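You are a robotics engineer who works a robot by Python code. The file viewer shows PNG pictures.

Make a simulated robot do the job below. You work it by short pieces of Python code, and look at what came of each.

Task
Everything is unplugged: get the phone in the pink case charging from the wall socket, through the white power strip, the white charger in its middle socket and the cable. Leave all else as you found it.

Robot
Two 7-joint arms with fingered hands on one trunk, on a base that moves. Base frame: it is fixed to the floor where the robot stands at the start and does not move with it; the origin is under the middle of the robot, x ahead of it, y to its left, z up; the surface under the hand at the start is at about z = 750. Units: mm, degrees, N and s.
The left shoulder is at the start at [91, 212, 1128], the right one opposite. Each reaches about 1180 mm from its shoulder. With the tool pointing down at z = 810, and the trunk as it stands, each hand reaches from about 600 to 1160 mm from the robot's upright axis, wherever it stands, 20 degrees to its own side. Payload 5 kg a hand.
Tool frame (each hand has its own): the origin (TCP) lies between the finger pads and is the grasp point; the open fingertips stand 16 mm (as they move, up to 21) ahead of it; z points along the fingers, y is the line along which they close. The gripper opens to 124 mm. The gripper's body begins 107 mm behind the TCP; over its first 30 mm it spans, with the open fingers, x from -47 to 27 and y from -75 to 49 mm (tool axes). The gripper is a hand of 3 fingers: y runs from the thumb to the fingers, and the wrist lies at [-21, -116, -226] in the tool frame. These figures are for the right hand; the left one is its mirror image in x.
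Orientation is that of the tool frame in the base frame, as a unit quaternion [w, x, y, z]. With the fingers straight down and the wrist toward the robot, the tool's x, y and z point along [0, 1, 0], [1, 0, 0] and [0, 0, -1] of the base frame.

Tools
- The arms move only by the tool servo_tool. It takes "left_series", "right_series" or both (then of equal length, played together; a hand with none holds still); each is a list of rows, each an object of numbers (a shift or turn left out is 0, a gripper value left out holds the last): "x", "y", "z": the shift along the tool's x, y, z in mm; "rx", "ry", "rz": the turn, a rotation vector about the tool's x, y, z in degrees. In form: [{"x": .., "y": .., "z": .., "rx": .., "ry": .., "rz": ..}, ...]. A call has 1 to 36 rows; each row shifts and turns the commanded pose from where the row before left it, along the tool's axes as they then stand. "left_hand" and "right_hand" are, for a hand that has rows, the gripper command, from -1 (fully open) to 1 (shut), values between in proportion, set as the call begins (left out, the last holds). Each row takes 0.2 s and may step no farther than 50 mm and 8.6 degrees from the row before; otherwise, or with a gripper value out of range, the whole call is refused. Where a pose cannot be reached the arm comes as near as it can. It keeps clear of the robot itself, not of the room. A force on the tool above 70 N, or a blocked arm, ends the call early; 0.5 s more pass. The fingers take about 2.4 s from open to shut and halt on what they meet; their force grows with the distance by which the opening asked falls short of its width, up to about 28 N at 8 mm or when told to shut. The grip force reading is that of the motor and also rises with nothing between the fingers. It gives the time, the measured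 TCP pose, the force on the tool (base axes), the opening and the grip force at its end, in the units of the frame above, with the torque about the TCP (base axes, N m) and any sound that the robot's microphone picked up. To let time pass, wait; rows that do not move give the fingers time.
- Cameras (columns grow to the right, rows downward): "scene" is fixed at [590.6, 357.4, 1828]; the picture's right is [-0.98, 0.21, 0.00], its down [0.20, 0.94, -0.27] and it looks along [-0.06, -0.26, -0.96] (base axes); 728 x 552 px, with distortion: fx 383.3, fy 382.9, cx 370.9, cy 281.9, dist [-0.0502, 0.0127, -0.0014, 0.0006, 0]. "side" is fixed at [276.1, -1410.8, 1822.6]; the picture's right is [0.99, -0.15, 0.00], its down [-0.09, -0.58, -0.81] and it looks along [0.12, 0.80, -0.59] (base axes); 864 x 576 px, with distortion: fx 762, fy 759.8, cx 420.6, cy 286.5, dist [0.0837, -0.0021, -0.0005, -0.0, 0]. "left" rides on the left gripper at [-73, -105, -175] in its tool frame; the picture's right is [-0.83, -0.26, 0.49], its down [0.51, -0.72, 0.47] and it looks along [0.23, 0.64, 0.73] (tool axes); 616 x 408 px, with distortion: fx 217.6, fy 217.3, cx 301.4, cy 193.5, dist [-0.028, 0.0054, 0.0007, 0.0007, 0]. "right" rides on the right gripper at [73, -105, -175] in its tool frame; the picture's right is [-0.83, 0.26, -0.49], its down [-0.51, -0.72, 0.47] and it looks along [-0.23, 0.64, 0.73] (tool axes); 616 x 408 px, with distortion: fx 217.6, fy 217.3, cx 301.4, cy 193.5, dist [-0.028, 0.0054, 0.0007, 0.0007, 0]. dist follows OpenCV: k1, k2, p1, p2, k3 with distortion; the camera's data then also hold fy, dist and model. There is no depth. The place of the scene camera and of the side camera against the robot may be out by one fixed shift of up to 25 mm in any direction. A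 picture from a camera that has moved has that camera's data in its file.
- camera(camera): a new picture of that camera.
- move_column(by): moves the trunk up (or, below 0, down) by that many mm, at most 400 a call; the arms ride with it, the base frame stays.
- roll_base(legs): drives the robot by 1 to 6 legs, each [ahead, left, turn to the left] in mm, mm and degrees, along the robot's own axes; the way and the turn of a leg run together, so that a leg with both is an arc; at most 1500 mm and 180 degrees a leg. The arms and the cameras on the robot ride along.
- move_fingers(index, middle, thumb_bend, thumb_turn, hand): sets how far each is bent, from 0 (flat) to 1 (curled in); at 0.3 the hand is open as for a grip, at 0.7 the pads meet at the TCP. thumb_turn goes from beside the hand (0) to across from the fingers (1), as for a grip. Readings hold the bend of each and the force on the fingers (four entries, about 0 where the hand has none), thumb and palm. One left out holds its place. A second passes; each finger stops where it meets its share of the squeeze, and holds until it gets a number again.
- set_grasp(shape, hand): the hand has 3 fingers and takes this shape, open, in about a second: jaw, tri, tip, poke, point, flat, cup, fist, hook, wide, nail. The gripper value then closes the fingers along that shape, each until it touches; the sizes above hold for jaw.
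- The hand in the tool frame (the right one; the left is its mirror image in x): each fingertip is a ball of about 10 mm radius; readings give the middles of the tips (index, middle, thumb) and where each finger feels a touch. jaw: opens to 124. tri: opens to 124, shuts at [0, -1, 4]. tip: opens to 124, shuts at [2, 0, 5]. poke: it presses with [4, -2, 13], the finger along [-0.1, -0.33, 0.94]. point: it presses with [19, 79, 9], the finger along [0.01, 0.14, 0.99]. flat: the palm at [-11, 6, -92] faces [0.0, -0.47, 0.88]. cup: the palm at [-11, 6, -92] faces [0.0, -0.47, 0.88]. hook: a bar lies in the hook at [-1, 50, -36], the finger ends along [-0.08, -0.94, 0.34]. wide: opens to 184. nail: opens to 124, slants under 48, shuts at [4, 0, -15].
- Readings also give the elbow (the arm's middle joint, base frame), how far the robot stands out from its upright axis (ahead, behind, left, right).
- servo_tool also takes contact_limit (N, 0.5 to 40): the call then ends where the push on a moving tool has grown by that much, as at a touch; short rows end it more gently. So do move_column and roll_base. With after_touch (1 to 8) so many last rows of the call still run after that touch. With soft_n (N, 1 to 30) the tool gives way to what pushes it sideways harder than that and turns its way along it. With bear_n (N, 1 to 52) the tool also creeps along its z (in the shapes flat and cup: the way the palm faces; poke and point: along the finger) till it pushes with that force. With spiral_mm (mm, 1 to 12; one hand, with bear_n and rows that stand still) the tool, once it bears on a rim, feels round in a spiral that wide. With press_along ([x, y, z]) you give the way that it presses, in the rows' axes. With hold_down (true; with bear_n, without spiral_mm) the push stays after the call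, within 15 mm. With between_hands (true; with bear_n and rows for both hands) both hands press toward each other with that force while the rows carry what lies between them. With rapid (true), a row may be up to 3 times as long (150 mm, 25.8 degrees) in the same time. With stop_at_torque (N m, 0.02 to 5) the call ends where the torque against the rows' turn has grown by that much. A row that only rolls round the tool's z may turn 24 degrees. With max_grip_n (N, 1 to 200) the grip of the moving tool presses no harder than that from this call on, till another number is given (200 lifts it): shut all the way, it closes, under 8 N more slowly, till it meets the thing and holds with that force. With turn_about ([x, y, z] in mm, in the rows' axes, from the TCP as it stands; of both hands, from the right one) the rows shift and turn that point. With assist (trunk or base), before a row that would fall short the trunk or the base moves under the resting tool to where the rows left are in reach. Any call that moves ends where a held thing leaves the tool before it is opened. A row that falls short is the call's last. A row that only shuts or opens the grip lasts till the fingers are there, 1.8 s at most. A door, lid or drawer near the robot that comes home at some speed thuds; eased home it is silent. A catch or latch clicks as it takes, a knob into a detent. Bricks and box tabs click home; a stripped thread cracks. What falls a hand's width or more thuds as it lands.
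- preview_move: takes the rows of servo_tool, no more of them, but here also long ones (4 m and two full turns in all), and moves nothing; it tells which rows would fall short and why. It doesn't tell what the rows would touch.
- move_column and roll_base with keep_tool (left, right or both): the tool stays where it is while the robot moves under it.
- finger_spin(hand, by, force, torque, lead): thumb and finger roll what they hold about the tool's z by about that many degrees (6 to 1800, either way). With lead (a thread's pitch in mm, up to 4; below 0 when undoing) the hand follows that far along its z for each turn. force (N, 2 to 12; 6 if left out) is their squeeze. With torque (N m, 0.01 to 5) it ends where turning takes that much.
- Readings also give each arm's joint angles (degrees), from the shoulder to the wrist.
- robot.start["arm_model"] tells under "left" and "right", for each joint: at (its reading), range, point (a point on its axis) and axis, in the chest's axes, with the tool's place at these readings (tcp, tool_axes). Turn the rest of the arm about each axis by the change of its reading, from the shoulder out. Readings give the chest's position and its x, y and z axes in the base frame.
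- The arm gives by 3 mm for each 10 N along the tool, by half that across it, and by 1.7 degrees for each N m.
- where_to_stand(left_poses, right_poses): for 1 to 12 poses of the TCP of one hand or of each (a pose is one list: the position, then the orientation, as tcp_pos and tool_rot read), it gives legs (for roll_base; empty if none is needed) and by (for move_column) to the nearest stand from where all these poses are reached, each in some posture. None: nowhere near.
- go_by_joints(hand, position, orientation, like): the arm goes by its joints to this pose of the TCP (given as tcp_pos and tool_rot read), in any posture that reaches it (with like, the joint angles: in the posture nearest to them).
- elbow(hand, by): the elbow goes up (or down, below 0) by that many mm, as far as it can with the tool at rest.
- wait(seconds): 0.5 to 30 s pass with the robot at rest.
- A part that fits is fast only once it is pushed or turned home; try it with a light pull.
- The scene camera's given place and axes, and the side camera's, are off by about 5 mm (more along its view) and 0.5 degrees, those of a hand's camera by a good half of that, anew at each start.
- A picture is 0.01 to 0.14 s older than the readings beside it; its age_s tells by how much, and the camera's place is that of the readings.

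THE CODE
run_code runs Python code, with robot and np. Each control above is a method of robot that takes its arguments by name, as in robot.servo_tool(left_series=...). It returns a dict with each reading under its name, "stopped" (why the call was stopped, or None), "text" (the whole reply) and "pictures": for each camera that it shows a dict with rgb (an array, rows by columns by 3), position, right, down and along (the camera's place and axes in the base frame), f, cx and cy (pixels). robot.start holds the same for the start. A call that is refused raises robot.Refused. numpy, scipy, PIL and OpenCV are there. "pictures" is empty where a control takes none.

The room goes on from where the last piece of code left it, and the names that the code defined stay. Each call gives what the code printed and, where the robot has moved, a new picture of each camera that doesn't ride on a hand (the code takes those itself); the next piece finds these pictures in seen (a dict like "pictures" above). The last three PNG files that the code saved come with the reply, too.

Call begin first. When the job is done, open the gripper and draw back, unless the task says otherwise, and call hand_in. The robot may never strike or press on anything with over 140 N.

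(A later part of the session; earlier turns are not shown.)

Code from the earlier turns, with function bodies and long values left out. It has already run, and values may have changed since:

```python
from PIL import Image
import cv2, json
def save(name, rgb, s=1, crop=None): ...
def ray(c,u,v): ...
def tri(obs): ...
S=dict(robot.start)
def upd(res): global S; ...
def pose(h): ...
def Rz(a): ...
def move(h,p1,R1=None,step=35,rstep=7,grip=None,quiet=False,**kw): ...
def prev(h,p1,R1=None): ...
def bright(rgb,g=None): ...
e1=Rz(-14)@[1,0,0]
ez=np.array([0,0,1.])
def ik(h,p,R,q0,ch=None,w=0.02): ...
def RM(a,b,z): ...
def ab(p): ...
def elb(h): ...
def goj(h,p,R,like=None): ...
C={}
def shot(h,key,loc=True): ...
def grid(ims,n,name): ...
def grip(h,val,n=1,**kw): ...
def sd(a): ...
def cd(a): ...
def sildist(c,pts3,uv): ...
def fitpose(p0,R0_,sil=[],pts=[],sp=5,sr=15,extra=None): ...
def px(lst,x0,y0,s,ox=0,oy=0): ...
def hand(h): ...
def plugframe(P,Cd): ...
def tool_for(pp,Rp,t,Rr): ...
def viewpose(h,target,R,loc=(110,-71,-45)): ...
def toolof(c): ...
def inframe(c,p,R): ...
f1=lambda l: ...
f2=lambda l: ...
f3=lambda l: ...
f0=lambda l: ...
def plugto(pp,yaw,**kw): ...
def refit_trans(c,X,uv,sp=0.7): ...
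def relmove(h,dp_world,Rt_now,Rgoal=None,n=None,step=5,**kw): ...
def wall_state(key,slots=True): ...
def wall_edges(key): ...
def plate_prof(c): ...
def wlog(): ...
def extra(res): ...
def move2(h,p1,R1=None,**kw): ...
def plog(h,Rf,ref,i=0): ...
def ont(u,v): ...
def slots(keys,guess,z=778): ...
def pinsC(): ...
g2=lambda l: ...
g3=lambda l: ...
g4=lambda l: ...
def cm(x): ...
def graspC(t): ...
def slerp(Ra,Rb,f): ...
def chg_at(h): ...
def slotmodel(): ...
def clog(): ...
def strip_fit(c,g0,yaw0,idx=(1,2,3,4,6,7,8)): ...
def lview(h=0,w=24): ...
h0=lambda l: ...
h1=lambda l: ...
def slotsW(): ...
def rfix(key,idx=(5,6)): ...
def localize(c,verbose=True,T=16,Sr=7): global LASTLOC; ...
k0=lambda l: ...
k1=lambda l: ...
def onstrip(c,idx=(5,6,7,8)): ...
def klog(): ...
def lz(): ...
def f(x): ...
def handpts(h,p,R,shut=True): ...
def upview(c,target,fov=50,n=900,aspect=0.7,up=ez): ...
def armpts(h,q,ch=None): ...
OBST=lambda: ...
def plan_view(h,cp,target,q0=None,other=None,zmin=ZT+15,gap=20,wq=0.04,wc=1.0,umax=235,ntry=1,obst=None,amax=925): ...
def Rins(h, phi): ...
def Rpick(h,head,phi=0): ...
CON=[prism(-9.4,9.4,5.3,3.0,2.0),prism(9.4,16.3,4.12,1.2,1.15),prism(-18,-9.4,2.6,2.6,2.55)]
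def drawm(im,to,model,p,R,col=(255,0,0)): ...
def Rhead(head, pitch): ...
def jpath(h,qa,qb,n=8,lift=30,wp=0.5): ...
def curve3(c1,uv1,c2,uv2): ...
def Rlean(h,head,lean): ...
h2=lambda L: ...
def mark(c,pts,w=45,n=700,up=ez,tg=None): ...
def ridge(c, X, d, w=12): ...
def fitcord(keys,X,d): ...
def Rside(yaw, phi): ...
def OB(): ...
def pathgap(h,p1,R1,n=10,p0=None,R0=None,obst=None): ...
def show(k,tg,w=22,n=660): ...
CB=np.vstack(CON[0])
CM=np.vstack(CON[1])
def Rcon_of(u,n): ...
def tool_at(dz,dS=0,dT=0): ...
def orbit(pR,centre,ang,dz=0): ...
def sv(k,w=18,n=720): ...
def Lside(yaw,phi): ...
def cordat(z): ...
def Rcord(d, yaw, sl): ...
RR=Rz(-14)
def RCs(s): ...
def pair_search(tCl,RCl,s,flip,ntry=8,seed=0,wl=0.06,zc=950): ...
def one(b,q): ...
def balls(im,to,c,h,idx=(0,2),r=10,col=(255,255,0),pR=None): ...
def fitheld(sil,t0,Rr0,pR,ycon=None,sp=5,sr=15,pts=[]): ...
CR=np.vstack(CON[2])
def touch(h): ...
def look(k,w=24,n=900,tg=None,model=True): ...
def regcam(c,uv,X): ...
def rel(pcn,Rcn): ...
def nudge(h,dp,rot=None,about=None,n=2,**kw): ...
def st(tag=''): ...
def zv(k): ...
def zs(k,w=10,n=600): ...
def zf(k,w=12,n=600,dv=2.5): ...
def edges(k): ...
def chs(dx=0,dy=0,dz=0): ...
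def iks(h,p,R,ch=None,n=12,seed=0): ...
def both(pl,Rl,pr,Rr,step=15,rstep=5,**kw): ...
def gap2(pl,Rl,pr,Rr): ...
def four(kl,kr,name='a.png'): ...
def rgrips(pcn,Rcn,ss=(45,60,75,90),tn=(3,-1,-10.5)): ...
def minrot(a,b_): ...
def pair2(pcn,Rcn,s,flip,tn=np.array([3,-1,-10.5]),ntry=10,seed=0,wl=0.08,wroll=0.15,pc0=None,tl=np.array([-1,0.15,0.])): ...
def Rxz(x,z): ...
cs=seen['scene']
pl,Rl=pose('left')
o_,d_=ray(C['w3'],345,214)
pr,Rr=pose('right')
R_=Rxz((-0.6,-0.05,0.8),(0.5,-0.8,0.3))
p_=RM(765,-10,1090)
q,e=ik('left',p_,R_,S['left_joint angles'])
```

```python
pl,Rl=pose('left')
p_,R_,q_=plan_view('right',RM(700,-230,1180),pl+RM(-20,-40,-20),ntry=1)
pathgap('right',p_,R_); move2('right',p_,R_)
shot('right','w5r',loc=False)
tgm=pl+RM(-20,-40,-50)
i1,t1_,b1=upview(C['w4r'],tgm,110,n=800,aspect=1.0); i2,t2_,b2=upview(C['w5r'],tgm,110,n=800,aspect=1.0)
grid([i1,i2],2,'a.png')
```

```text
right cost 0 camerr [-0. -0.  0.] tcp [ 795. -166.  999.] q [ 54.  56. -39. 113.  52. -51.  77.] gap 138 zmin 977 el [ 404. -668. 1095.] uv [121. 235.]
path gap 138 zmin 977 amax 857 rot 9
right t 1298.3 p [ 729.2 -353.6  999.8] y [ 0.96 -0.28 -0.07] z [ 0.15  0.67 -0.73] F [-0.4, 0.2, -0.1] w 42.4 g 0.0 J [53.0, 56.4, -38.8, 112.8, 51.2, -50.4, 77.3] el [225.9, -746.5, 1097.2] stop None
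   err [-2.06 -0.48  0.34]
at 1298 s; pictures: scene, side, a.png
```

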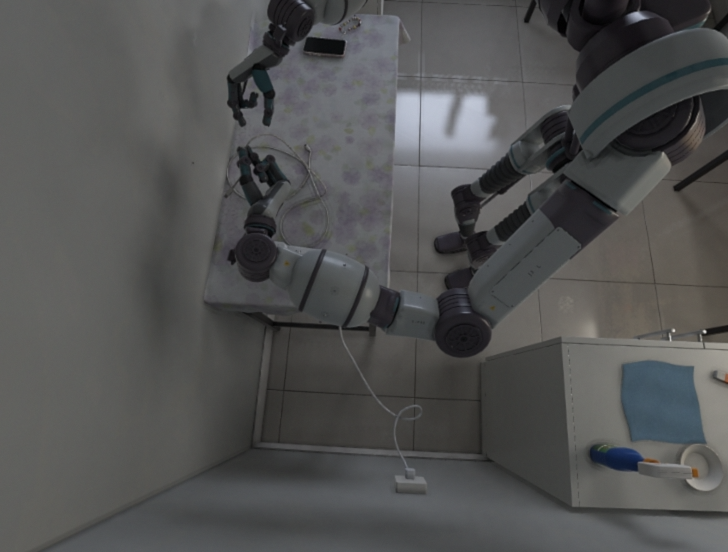

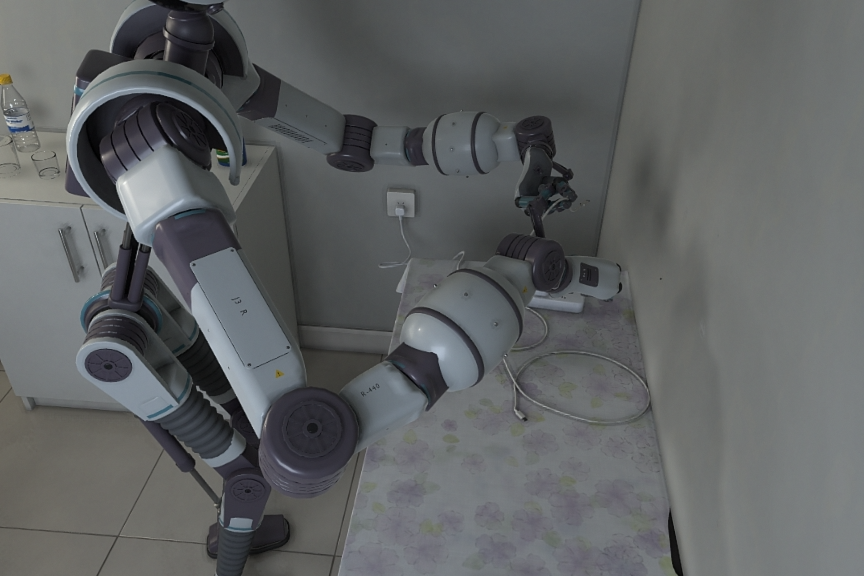

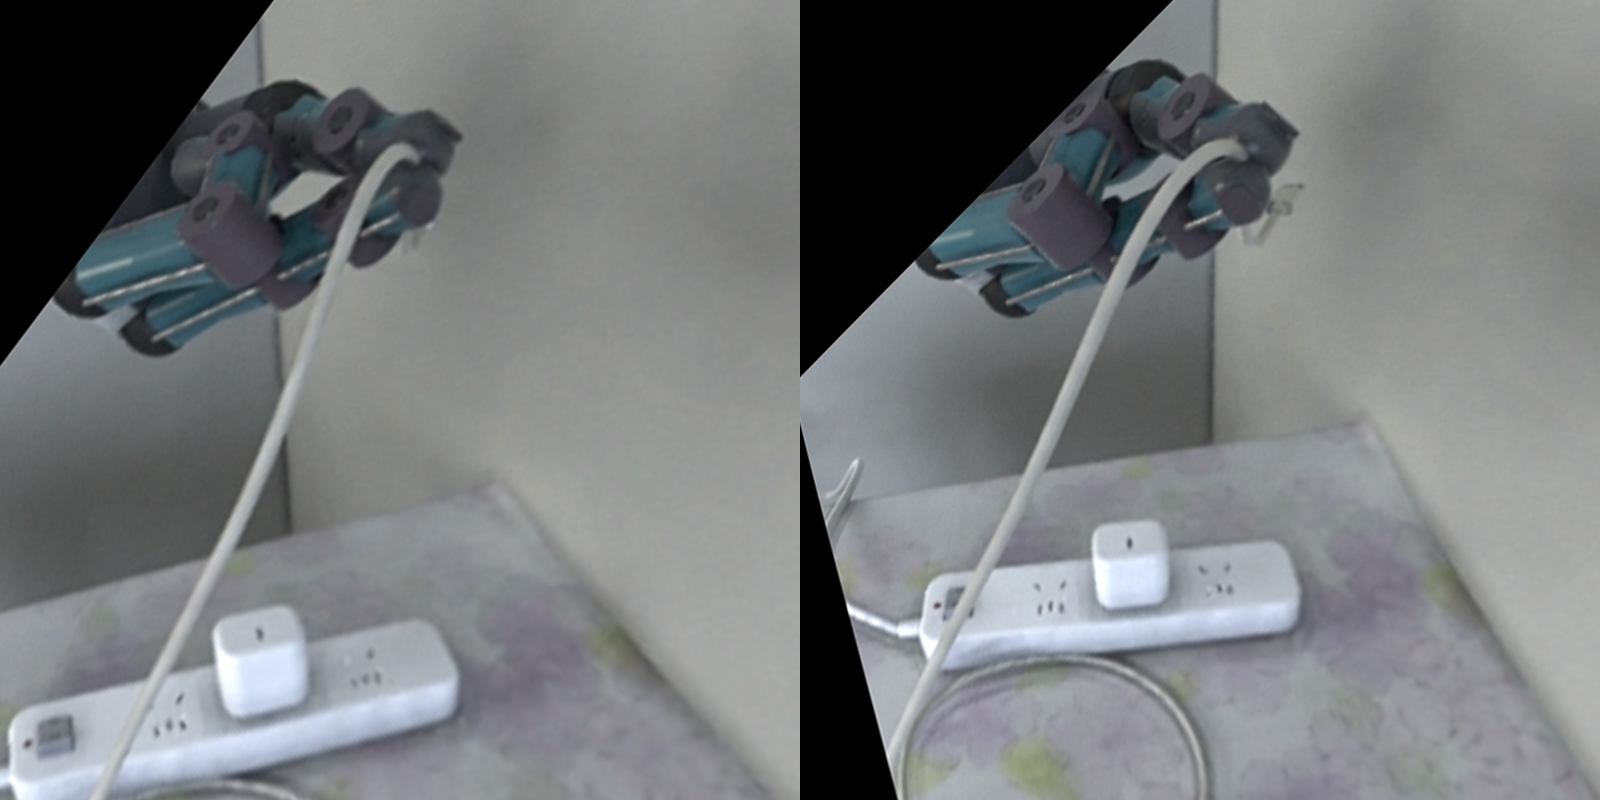

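```python
uvA=b1([(412,155),(393,155),(372,185),(345,245),(320,310),(295,385),(265,465),(228,540),(185,625),(140,715),(105,785)])
uvB=b2([(440,150),(415,150),(385,172),(350,220),(315,290),(285,360),(250,440),(215,510),(180,575),(140,655),(100,740)])
CV=curve3(C['w5r'],uvB[:8],C['w4r'],uvA)
i3,t3_,b3=upview(C['w4'],tgm,130,n=800,aspect=1.0)
for X_ in CV: q=t3_(X_)[0]; cv2.circle(i3,(int(q[0]),int(q[1])),3,(255,0,0),-1)
Image.fromarray(i3).save('a.png')
```

```text
[ 785.    43.5 1072.3] miss 0.0 54
[ 756.5  -24.8 1099.8] miss 0.0 35
[ 744.2  -42.  1101.8] miss 0.0 64
[ 733.   -53.2 1095.9] miss 0.1 101
[ 723.2  -57.6 1081.3] miss 0.0 145
[ 714.1  -63.2 1066.9] miss 0.1 184
[ 703.4  -68.2 1048.6] miss 0.0 227
[ 692.3  -68.2 1027.8] miss 0.1 269
at 1298 s; pictures: a.png
```

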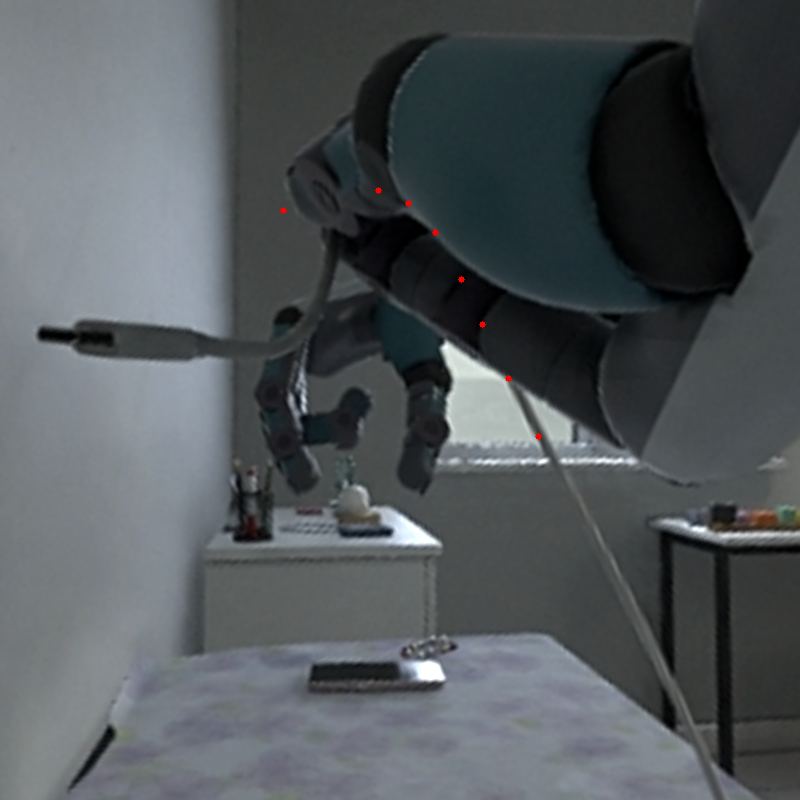

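```python
shot('left','w5',loc=False)
X0,e_=tri([(C['w5'],*one(b3,(135,340))),(C['w5r'],*one(b2,(485,203)))]); print(ab(X0),e_)
i1,t1_,b1=show('w5',X0,w=24); i2,t2_,b2=show('w5r',X0,w=24)
grid([i1,i2],2,'a.png')
```

```text
[ 809.19   59.05 1044.17] [0.8 0.8]
at 1298 s; pictures: a.png
```

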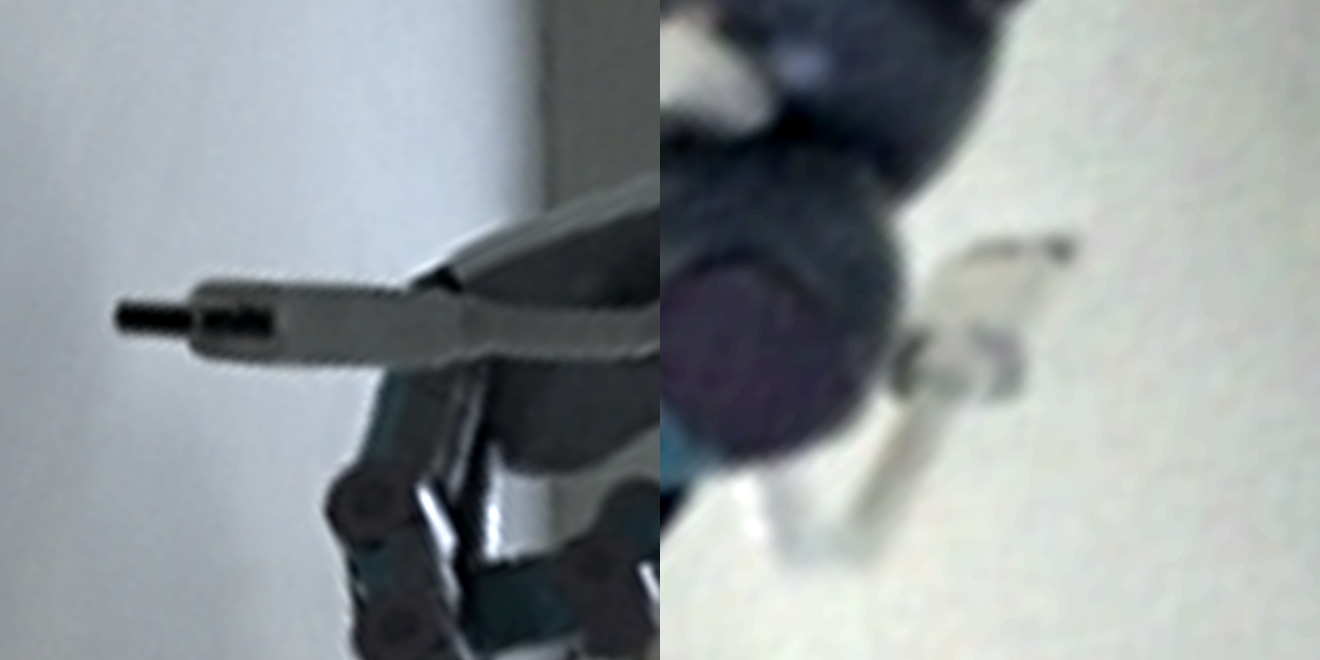

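```python
cL,cR=C['w5'],C['w5r']; print(ab(cL['position']),ab(cR['position']))
u0=RM(cd(52),sd(52),0.03); R0c=Rcon_of(u0,-ez)
sil=[(cL,CB,b1([(230,278),(330,282),(430,290),(230,358),(330,366),(440,370),(190,300)])),(cL,CM,b1([(114,318),(150,300),(150,336)])),(cL,CR,b1([(520,302),(520,360)])),
     (cR,CB,b2([(228,365),(300,405),(365,385),(290,262),(250,320)])),(cR,CM,b2([(415,248),(370,238)]))]
pcn,Rcn=fitpose(X0,R0c,sil,sr=20)
print(ab(pcn),RR.T@Rcn)
grid([drawm(i1,t1_,CON,pcn,Rcn),drawm(i2,t2_,CON,pcn,Rcn)],2,'a.png')
RG_=rgrips(pcn,Rcn,ss=(50,65,80))
for k,(p_,R_,oo) in RG_.items():
    if oo: P_,r_=armpts('right',oo[0][3])[2:]; print(k,'amax',(P_@e1+r_).max().round())
```

```text
[ 787.05  193.22 1028.68] [ 697.68 -231.16 1180.05]
fit d [-0.53  0.17 -0.49] rot [-7.18 -4.45  2.35] sd [0.18 0.76 0.19 3.58 0.6  1.57] rms 0.66
[ 808.98   58.51 1044.64] [[ 0.65  0.76  0.07]
 [ 0.76 -0.64 -0.12]
 [-0.04  0.13 -0.99]]
50 0 y [-0.07  0.12  0.99] z [-0.16  0.98 -0.12] [(45, 0, array([ 73.,  26., -64.,  58.,   6.,  70.,  61.]), 911), (29, 0, array([ 57.,   8., -14.,  58., 135., -79., -95.]), 889)]
50 1 y [ 0.07 -0.12 -0.99] z [ 1.   -0.    0.07] [(19, -66, array([  58.,    6.,  -49.,   99.,  -19.,  -96., -128.]), 888), (18, -66, array([ 92.,  18., -91.,  99.,  17., -97., -89.]), 978)]
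65 0 y [-0.07  0.12  0.99] z [-0.41  0.9  -0.13] [(25, 5, array([ 79.,  17., -68.,  39.,   3.,  90.,  72.]), 912), (25, 5, array([ 79.,  18., -70.,  39.,   5.,  90.,  71.]), 912)]
65 1 y [ 0.07 -0.12 -0.99] z [ 0.96 -0.26  0.09] [(15, -65, array([ 107.,    9., -109.,   90.,   36., -100.,  -67.]), 977), (12, -65, array([  60.,   -0.,  -49.,   90.,  -28., -103., -119.]), 900)]
80 0 y [-0.07  0.12  0.99] z [-0.63  0.76 -0.13] []
80 1 y [ 0.07 -0.12 -0.99] z [ 0.86 -0.5   0.12] [(7, -55, array([ 104.,    4., -106.,   79.,   39., -108.,  -61.]), 976), (4, -55, array([ 65.,  -5., -50.,  79., 149., 111.,  72.]), 929)]
(50, 0) amax 923.0
(50, 1) amax 842.0
(65, 0) amax 975.0
(65, 1) amax 842.0
(80, 1) amax 842.0
at 1298 s; pictures: a.png
```

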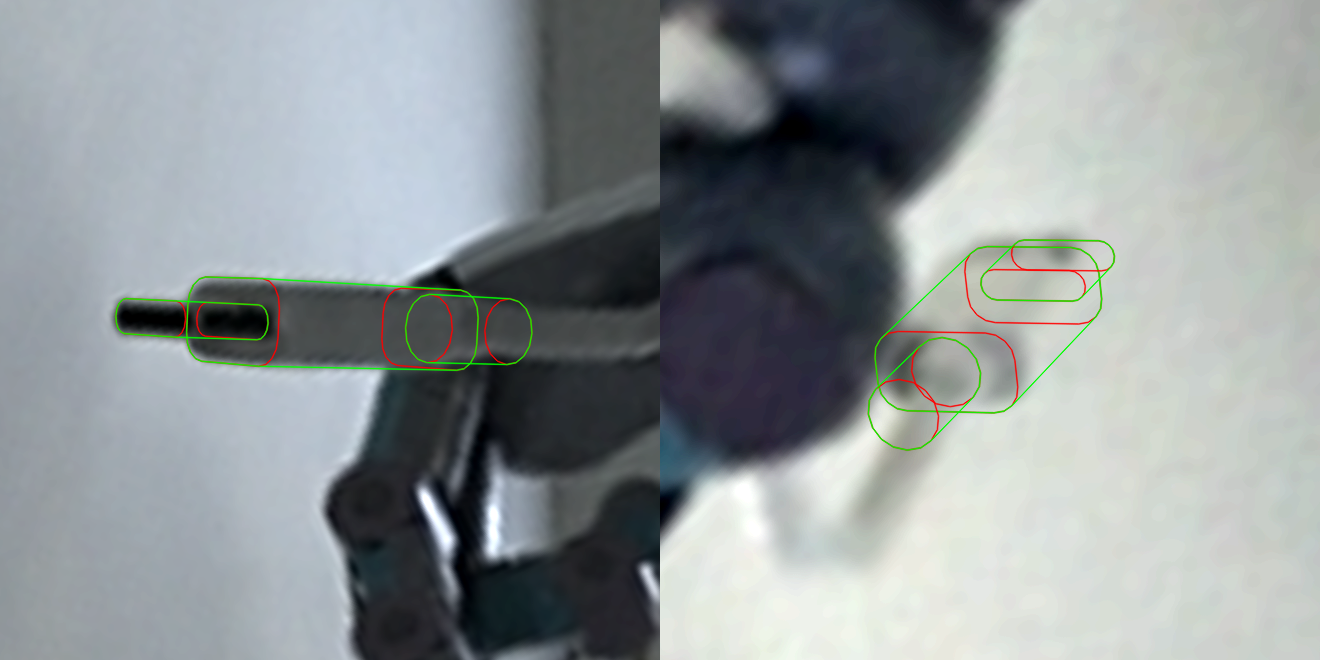

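```python
pr,Rr=pose('right'); move('right',RM(790,-230,980),Rr,quiet=True)
pl,Rl=pose('left'); R_=Rz(-10)@Rl; p_=RM(740,-70,1080); pathgap('left',p_,R_); q,e=ik('left',p_,R_,S['left_joint angles']); print(q,e)
move2('left',p_,R_,step=6,rstep=3); print(S['left_fingertips'])
upd(robot.wait(seconds=1.5))
shot('left','w6',loc=False); shot('right','w6r',loc=False)
four('w6','w6r')
```

```text
path gap 151 zmin 1001 amax 819 rot 10
[ 64.04  23.51 -43.27  81.16 -50.98  79.21 -23.51] 0.0011642930293799258
left t 1302.7 p [ 700.4 -247.6 1079.9] y [-0.82 -0.27 -0.51] z [ 0.12 -0.94  0.32] F [0.5, 0.3, 0.6] w 0.0 g 9.9 J [64.1, 23.4, -43.3, 80.8, -50.8, 79.6, -23.8] el [381.9, 228.4, 1016.8] stop None
   err [-0.68 -0.66 -0.1 ]
[[-3.8, 5.6, 5.0], [13.6, -2.9, -71.9], [-1.2, -9.4, 4.8]]
at 1304 s; pictures: scene, side, a.png
```

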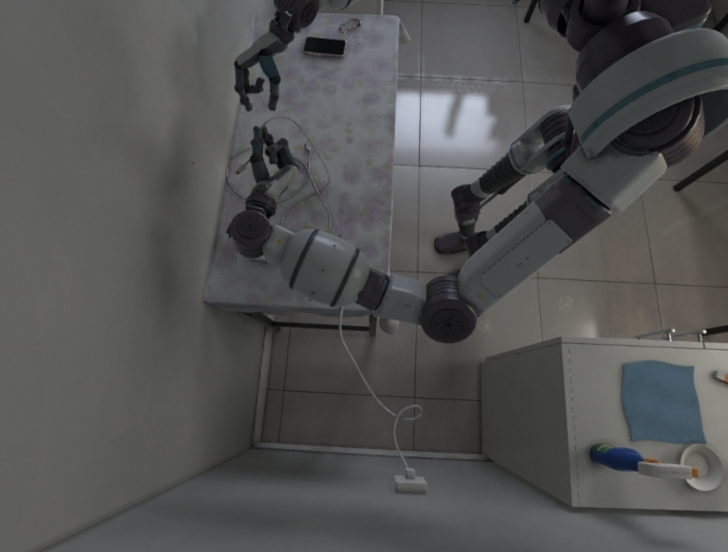

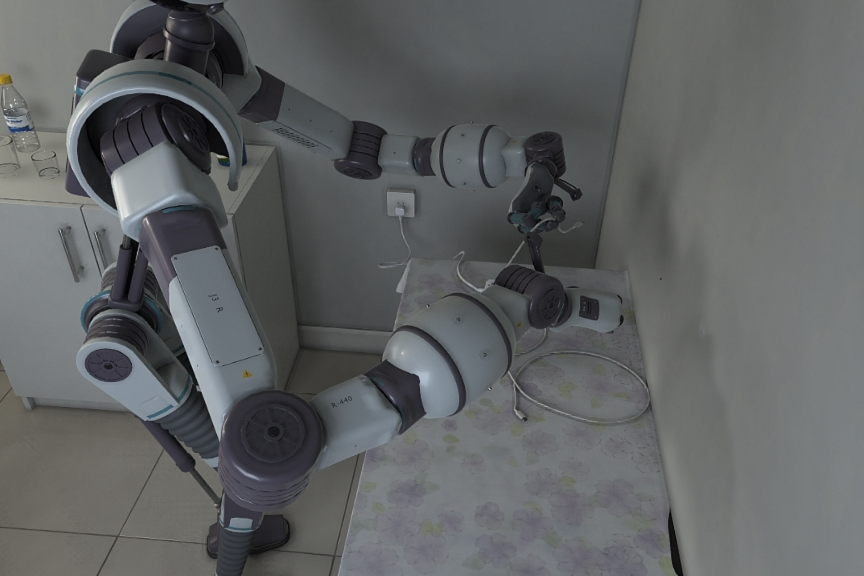

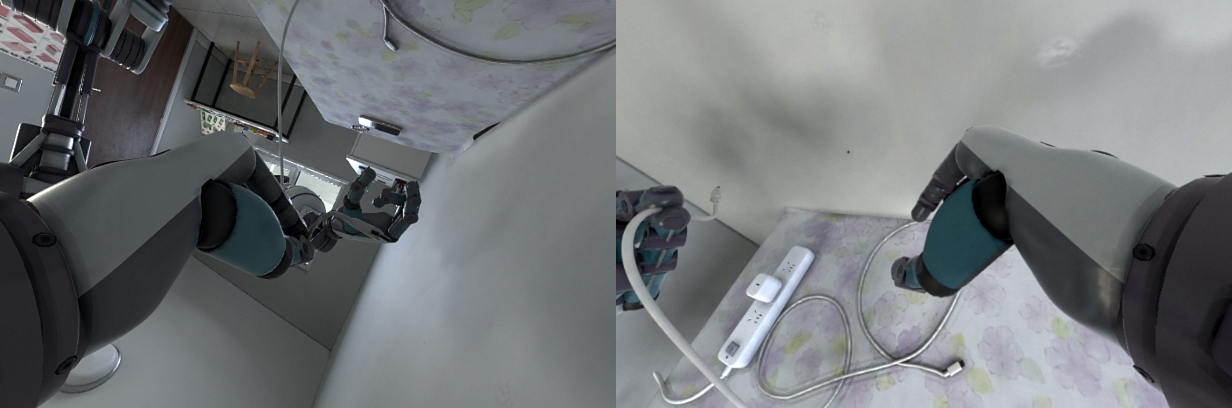

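```python
X0,e_=tri([(C['w6'],372,234),(C['w6r'],99,196)]); print(ab(X0),e_)
pl,Rl=pose('left')
strand=np.array([pl+RM(*x) for x in [(-10,-18,10),(-25,-32,10),(-40,-42,-5),(-55,-48,-30),(-70,-48,-70),(-85,-40,-130),(-100,-20,-200),(-115,10,-270)]]+[X0,X0+RM(-30,-25,0)])
OBs=(np.vstack([OBST()[0],strand]),np.r_[OBST()[1],[12]*len(strand)])
p_,R_,q_=plan_view('right',X0+RM(35,-110,120),X0,ntry=6,obst=OBs,wq=0.1,wc=0.5)
pathgap('right',p_,R_,obst=OBs)
```

```text
[ 795.92    2.03 1031.25] [3.31 3.31]
right cost 10 camerr [-1. -0. -0.] tcp [850.  -7. 964.] q [ 64.  35. -44.  89.  66. -58.  78.] gap 28 zmin 934 el [ 492. -512. 1046.] uv [236. 308.]
path gap 28 zmin 934 amax 924 rot 27
at 1304 s; pictures: none, as the robot has not moved
```

```python
Rcn=Rz(-8)@Rcn; pcn=X0.copy()
tn=np.array([3,-1,-10.5])
pg,Rg=tool_for(pcn,Rcn,tn,RCs(50)); pre=pg-70*Rg[:,2]+RM(15,0,0)
print(ab(pg),RR.T@Rg)
for p_ in (pre,pg):
    o=iks('right',p_,Rg,n=10); print([(round(m),q.round(0)) for m,q in o[:3]])
    P1,r1=armpts('right',o[0][1])[2:]; _,_,P2,r2=armpts('left',np.array(S['left_joint angles'])); D=np.linalg.norm(P1[:,None]-P2[None],axis=2)-r1[:,None]-r2[None]
    print(np.unravel_index(D.argmin(),D.shape),D.min(),'amax',(P1@e1+r1).max(),'zmin',(P1[:,2]-r1).min(),'strand',(np.linalg.norm(P1[:,None]-strand[None,:8],axis=2)-r1[:,None]).min())
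pathgap('right',pre,Rg,obst=OBs); prev('right',pre,Rg);
```

```text
[ 798.62   12.66 1031.07] [[-1.   -0.05 -0.02]
 [-0.03  0.12  0.99]
 [-0.05  0.99 -0.12]]
[(48, array([ 61.,  36., -50.,  69.,   1.,  67.,  63.])), (48, array([ 60.,  36., -47.,  69.,  -2.,  67.,  64.])), (48, array([ 66.,  39., -60.,  69.,   9.,  67.,  58.]))]
(np.int64(1), np.int64(0)) 25.981806711467286 amax 895.3415999710148 zmin 906.0219519202524 strand 58.91113818776883
[(53, array([ 60.,  31., -49.,  70.,  -3.,  62.,  62.])), (53, array([ 65.,  34., -59.,  70.,   6.,  62.,  56.])), (52, array([ 66.,  34., -61.,  70.,   9.,  63.,  55.]))]
(np.int64(1), np.int64(3)) 5.628976520511237 amax 878.6813306701105 zmin 897.3122582863505 strand 51.34943241818293
path gap 26 zmin 906 amax 895 rot 104
every row is in reach
right fingertips at the last pose, as now bent (base frame): [[777.0, -243.0, 1068.0], [777.0, -310.0, 1042.0], [779.0, -252.0, 1005.0]]
at 1304 s; pictures: scene, side
```

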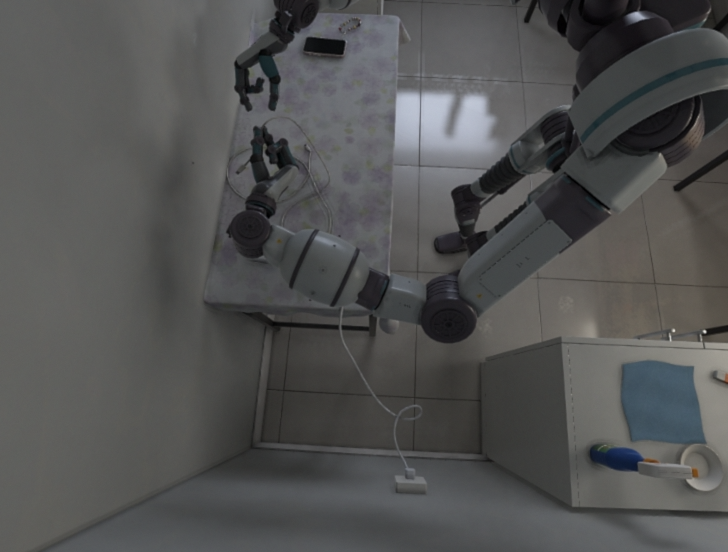

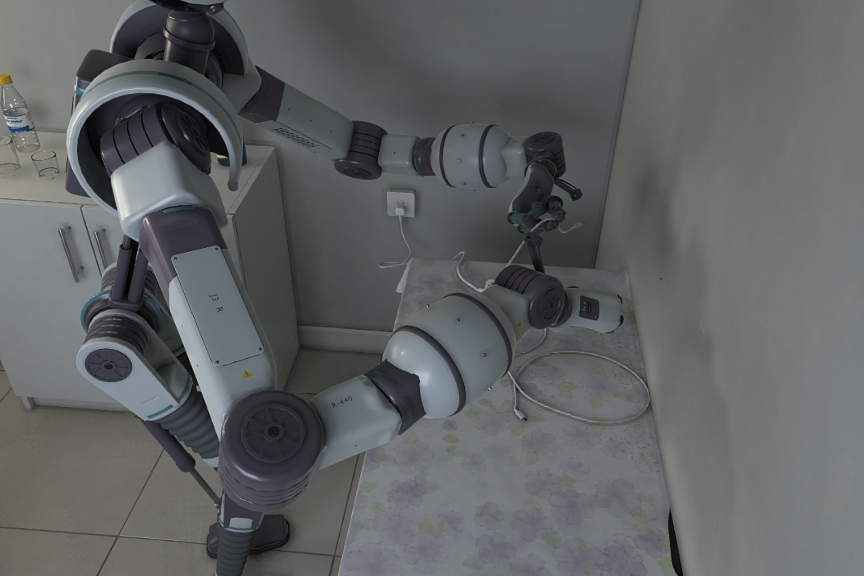

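```python
far=pg-190*Rg[:,2]+RM(10,0,0); qf,e=ik('right',far,Rg,[58,42,-48,75,5,67,63]); print(qf,e)
def jgap(h,qa,qb,obst,n=12):
    o='left' if h=='right' else 'right'; _,_,P2,r2=armpts(o,np.array(S[o+'_joint angles'])); P2=np.vstack([P2,obst[0]]); r2=np.r_[r2,obst[1]]; out=[]
    for t in np.linspace(0,1,n+1):
        p_,R_,P1,r1=armpts(h,np.array(qa)+(np.array(qb)-qa)*t); out.append(((np.linalg.norm(P1[:,None]-P2[None],axis=2)-r1[:,None]-r2[None]).min(),(P1[:,2]-r1).min(),(P1@e1+r1).max()))
    out=np.array(out); print('joint path gap %.0f zmin %.0f amax %.0f'%(out[:,0].min(),out[:,1].min(),out[:,2].max())); return out[:,0].min(),out[:,1].min(),out[:,2].max()
g_=jgap('right',np.array(S['right_joint angles']),qf,OBs)
if g_[0]>30 and g_[1]>790 and g_[2]<925:
    goj('right',far,Rg,like=qf)
    upd(robot.set_grasp(shape='nail',hand='right')); upd(robot.wait(seconds=1.0)); grip('right',0.6,n=1); upd(robot.wait(seconds=1.0)); print(S['right_fingertips'],S['right_width'])
    shot('left','w7',loc=False); shot('right','w7r',loc=False); four('w7','w7r')
```

```text
[ 59.13  45.75 -48.19  70.28   3.94  73.41  65.43] 0.0013003876112652375
joint path gap 87 zmin 921 amax 959
at 1304 s; pictures: none, as the robot has not moved
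```

```python
pathgap('right',far,Rg,obst=OBs)
move2('right',far,Rg,step=20,rstep=5)
upd(robot.set_grasp(shape='nail',hand='right')); upd(robot.wait(seconds=1.0)); grip('right',0.6,n=1); upd(robot.wait(seconds=1.0)); print(S['right_fingertips'],S['right_width'])
shot('left','w7',loc=False); shot('right','w7r',loc=False); four('w7','w7r')
```

```text
path gap 87 zmin 921 amax 893 rot 104
right t 1309.2 p [ 745.6 -367.3 1053.9] y [-0.02  0.13  0.99] z [ 0.22  0.97 -0.12] F [-0.6, -0.2, -0.5] w 42.4 g 0.1 J [79.9, 51.6, -86.4, 70.3, 29.7, 78.0, 49.3] el [331.7, -712.8, 1155.0] stop None
   err [-0.84 -0.01 -0.91]
[[5.0, 21.4, -14.6], [-12.2, -3.3, -55.8], [2.6, -23.4, -15.9]] 25.5
at 1315 s; pictures: scene, side, a.png
```

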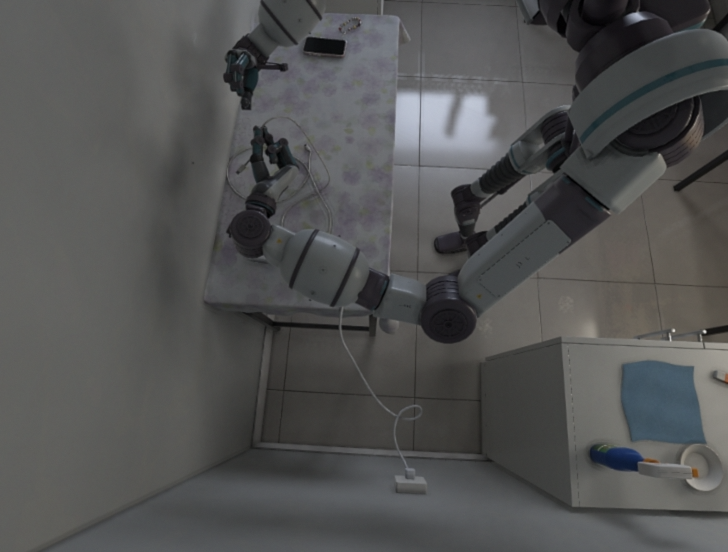

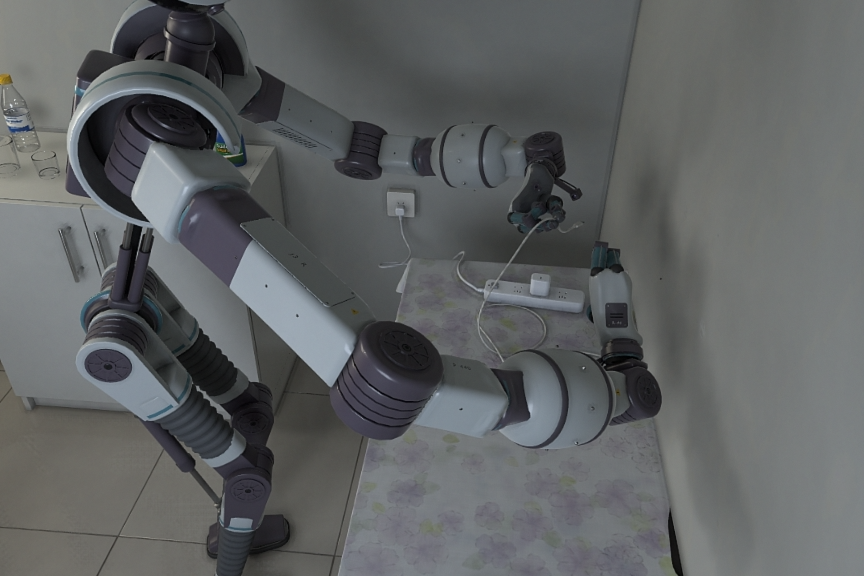

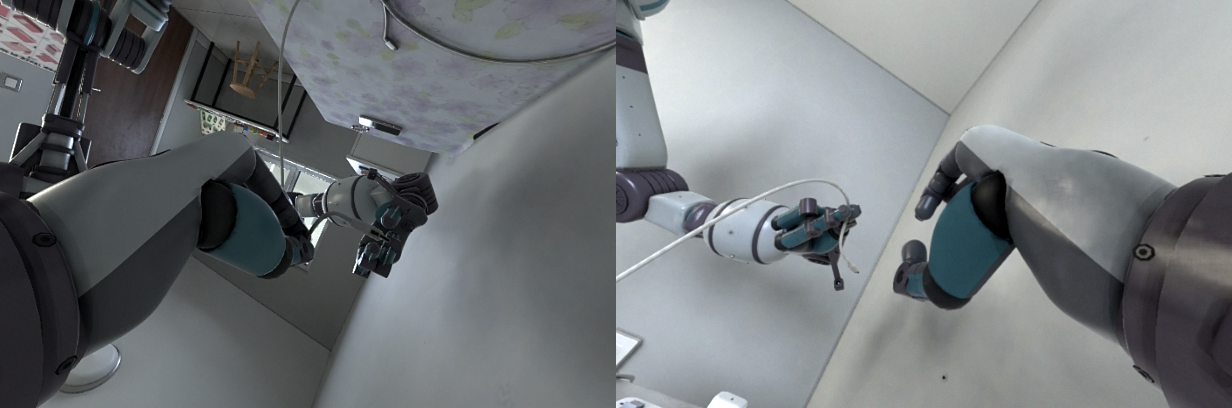

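```python
pre=pg-55*Rg[:,2]+RM(18,0,-3)
move2('right',pre,Rg,step=15)
upd(robot.wait(seconds=0.5))
shot('left','w8',loc=False); shot('right','w8r',loc=False)
i1,t1_,b1=show('w8',X0,w=30); i2,t2_,b2=show('w8r',X0,w=30)
grid([i1,i2],2,'a.png'); four('w8','w8r','b.png')
```

```text
right t 1317.2 p [ 784.2 -238.7 1036.2] y [-0.02  0.13  0.99] z [ 0.22  0.97 -0.13] F [0.4, 0.2, -0.4] w 25.5 g 0.0 J [79.5, 40.3, -85.4, 67.1, 29.5, 70.9, 45.8] el [385.0, -641.6, 1124.8] stop None
   err [ 0.71 -0.18  1.26]
at 1318 s; pictures: scene, side, a.png, b.png
```

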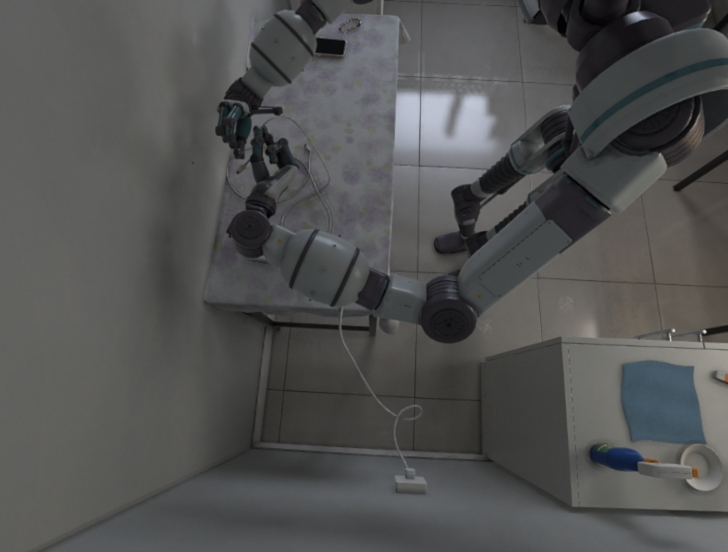

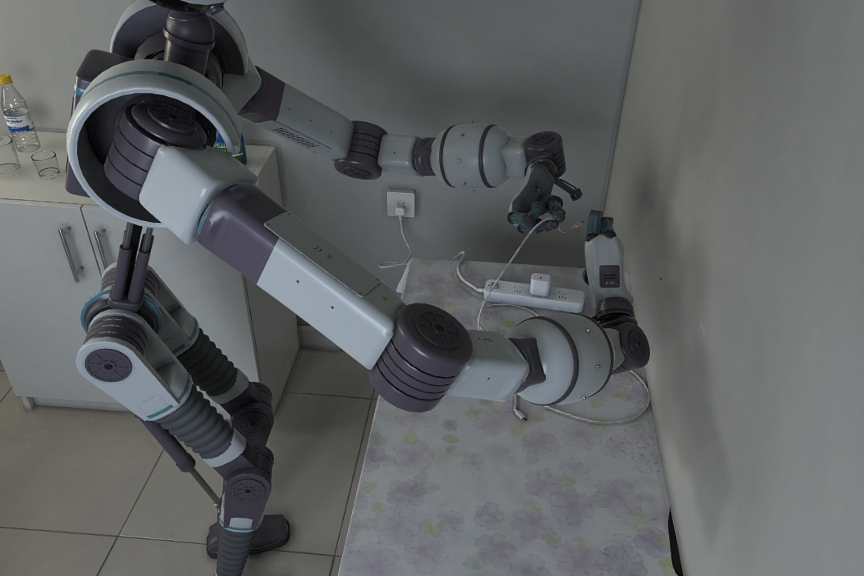

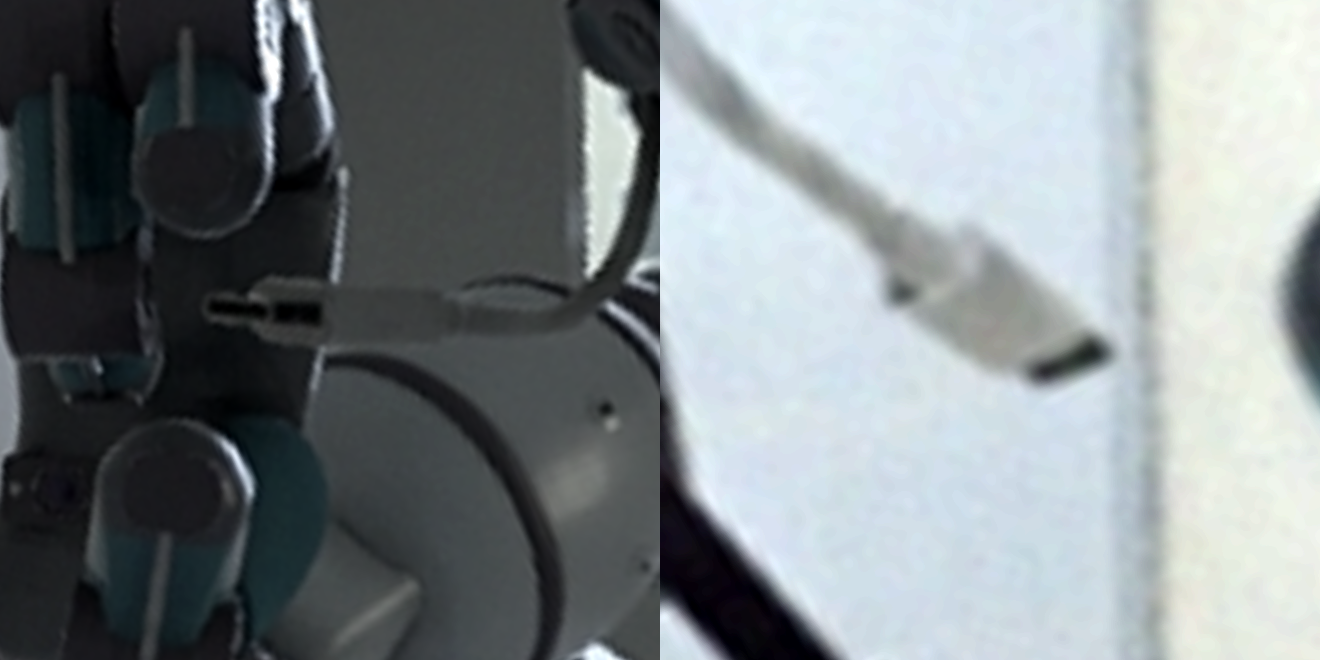

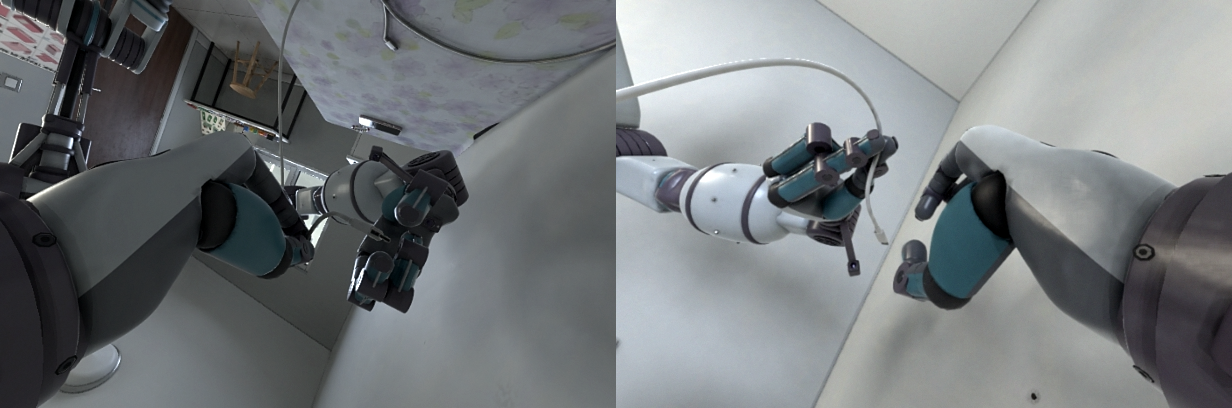

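```python
i3,t3_,b3=show('w6r',X0,w=30); i4,t4_,b4=show('w7r',X0,w=30)
grid([i3,i4],2,'a.png')
```

```text
at 1318 s; pictures: a.png
```

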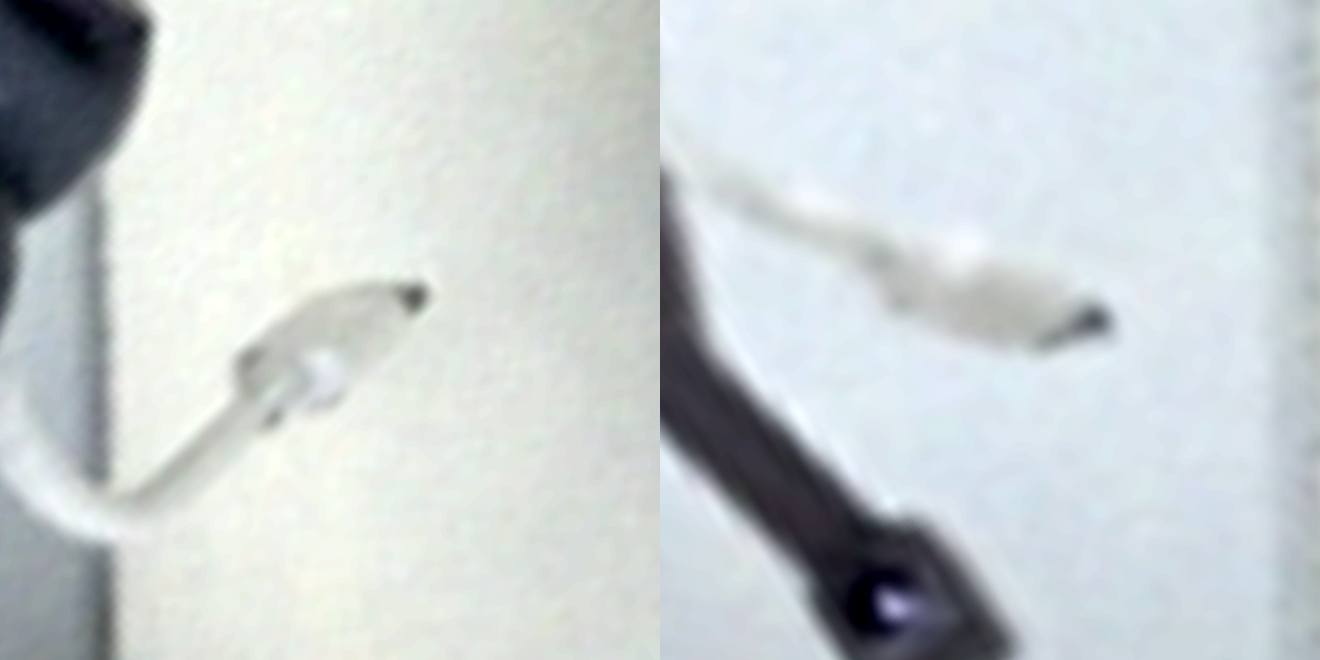

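```python
cL,cR,c3,c4=C['w8'],C['w8r'],C['w6r'],C['w7r']
silL=[(cL,CB,b1([(275,275),(340,283),(420,288),(275,346),(340,346),(420,345),(248,295),(248,325)])),(cL,CM,b1([(204,310),(230,297),(230,323)])),(cL,CR,b1([(470,290),(470,335)]))]
silR=[(cR,CB,b2([(226,290),(270,335),(330,368),(310,222),(360,258),(415,312)])),(cR,CM,b2([(455,350),(378,385),(418,370)])),
      (c3,CB,b3([(235,370),(275,330),(320,293),(345,385),(385,345),(320,412)])),(c3,CM,b3([(432,292),(400,283)])),
      (c4,CB,b4([(228,305),(290,335),(310,230),(380,262)])),(c4,CM,b4([(455,322),(385,350)]))]
u0=RM(cd(46),sd(46),-0.03); R0c=Rcon_of(u0,-ez)
pcn,Rcn=fitpose(X0,R0c,silL+silR,sr=20); print(ab(pcn),RR.T@Rcn)
pcn2,Rcn2=fitpose(pcn,Rcn,silR,sr=3); print(ab(pcn2),RR.T@Rcn2)
grid([balls(drawm(i1,t1_,CON,pcn,Rcn),t1_,cL,'right',r=9),drawm(i2,t2_,CON,pcn,Rcn),drawm(i3,t3_,CON,pcn,Rcn),drawm(i4,t4_,CON,pcn,Rcn)],2,'a.png')
```

```text
fit d [-5.95  2.29 -2.  ] rot [-8.06 -3.11 -3.73] sd [0.24 0.56 0.13 3.23 0.6  1.19] rms 1.36
[ 793.48   -3.79 1033.43] [[ 0.65  0.76  0.05]
 [ 0.76 -0.63 -0.16]
 [-0.09  0.14 -0.99]]
fit d [0.3  0.31 0.63] rot [-1.47 -1.36  0.6 ] sd [0.52 0.64 0.33 3.21 1.5  1.64] rms 1.24
[ 793.93   -3.86 1032.83] [[ 0.66  0.75  0.05]
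 [ 0.75 -0.64 -0.19]
 [-0.11  0.16 -0.98]]
at 1318 s; pictures: a.png
```

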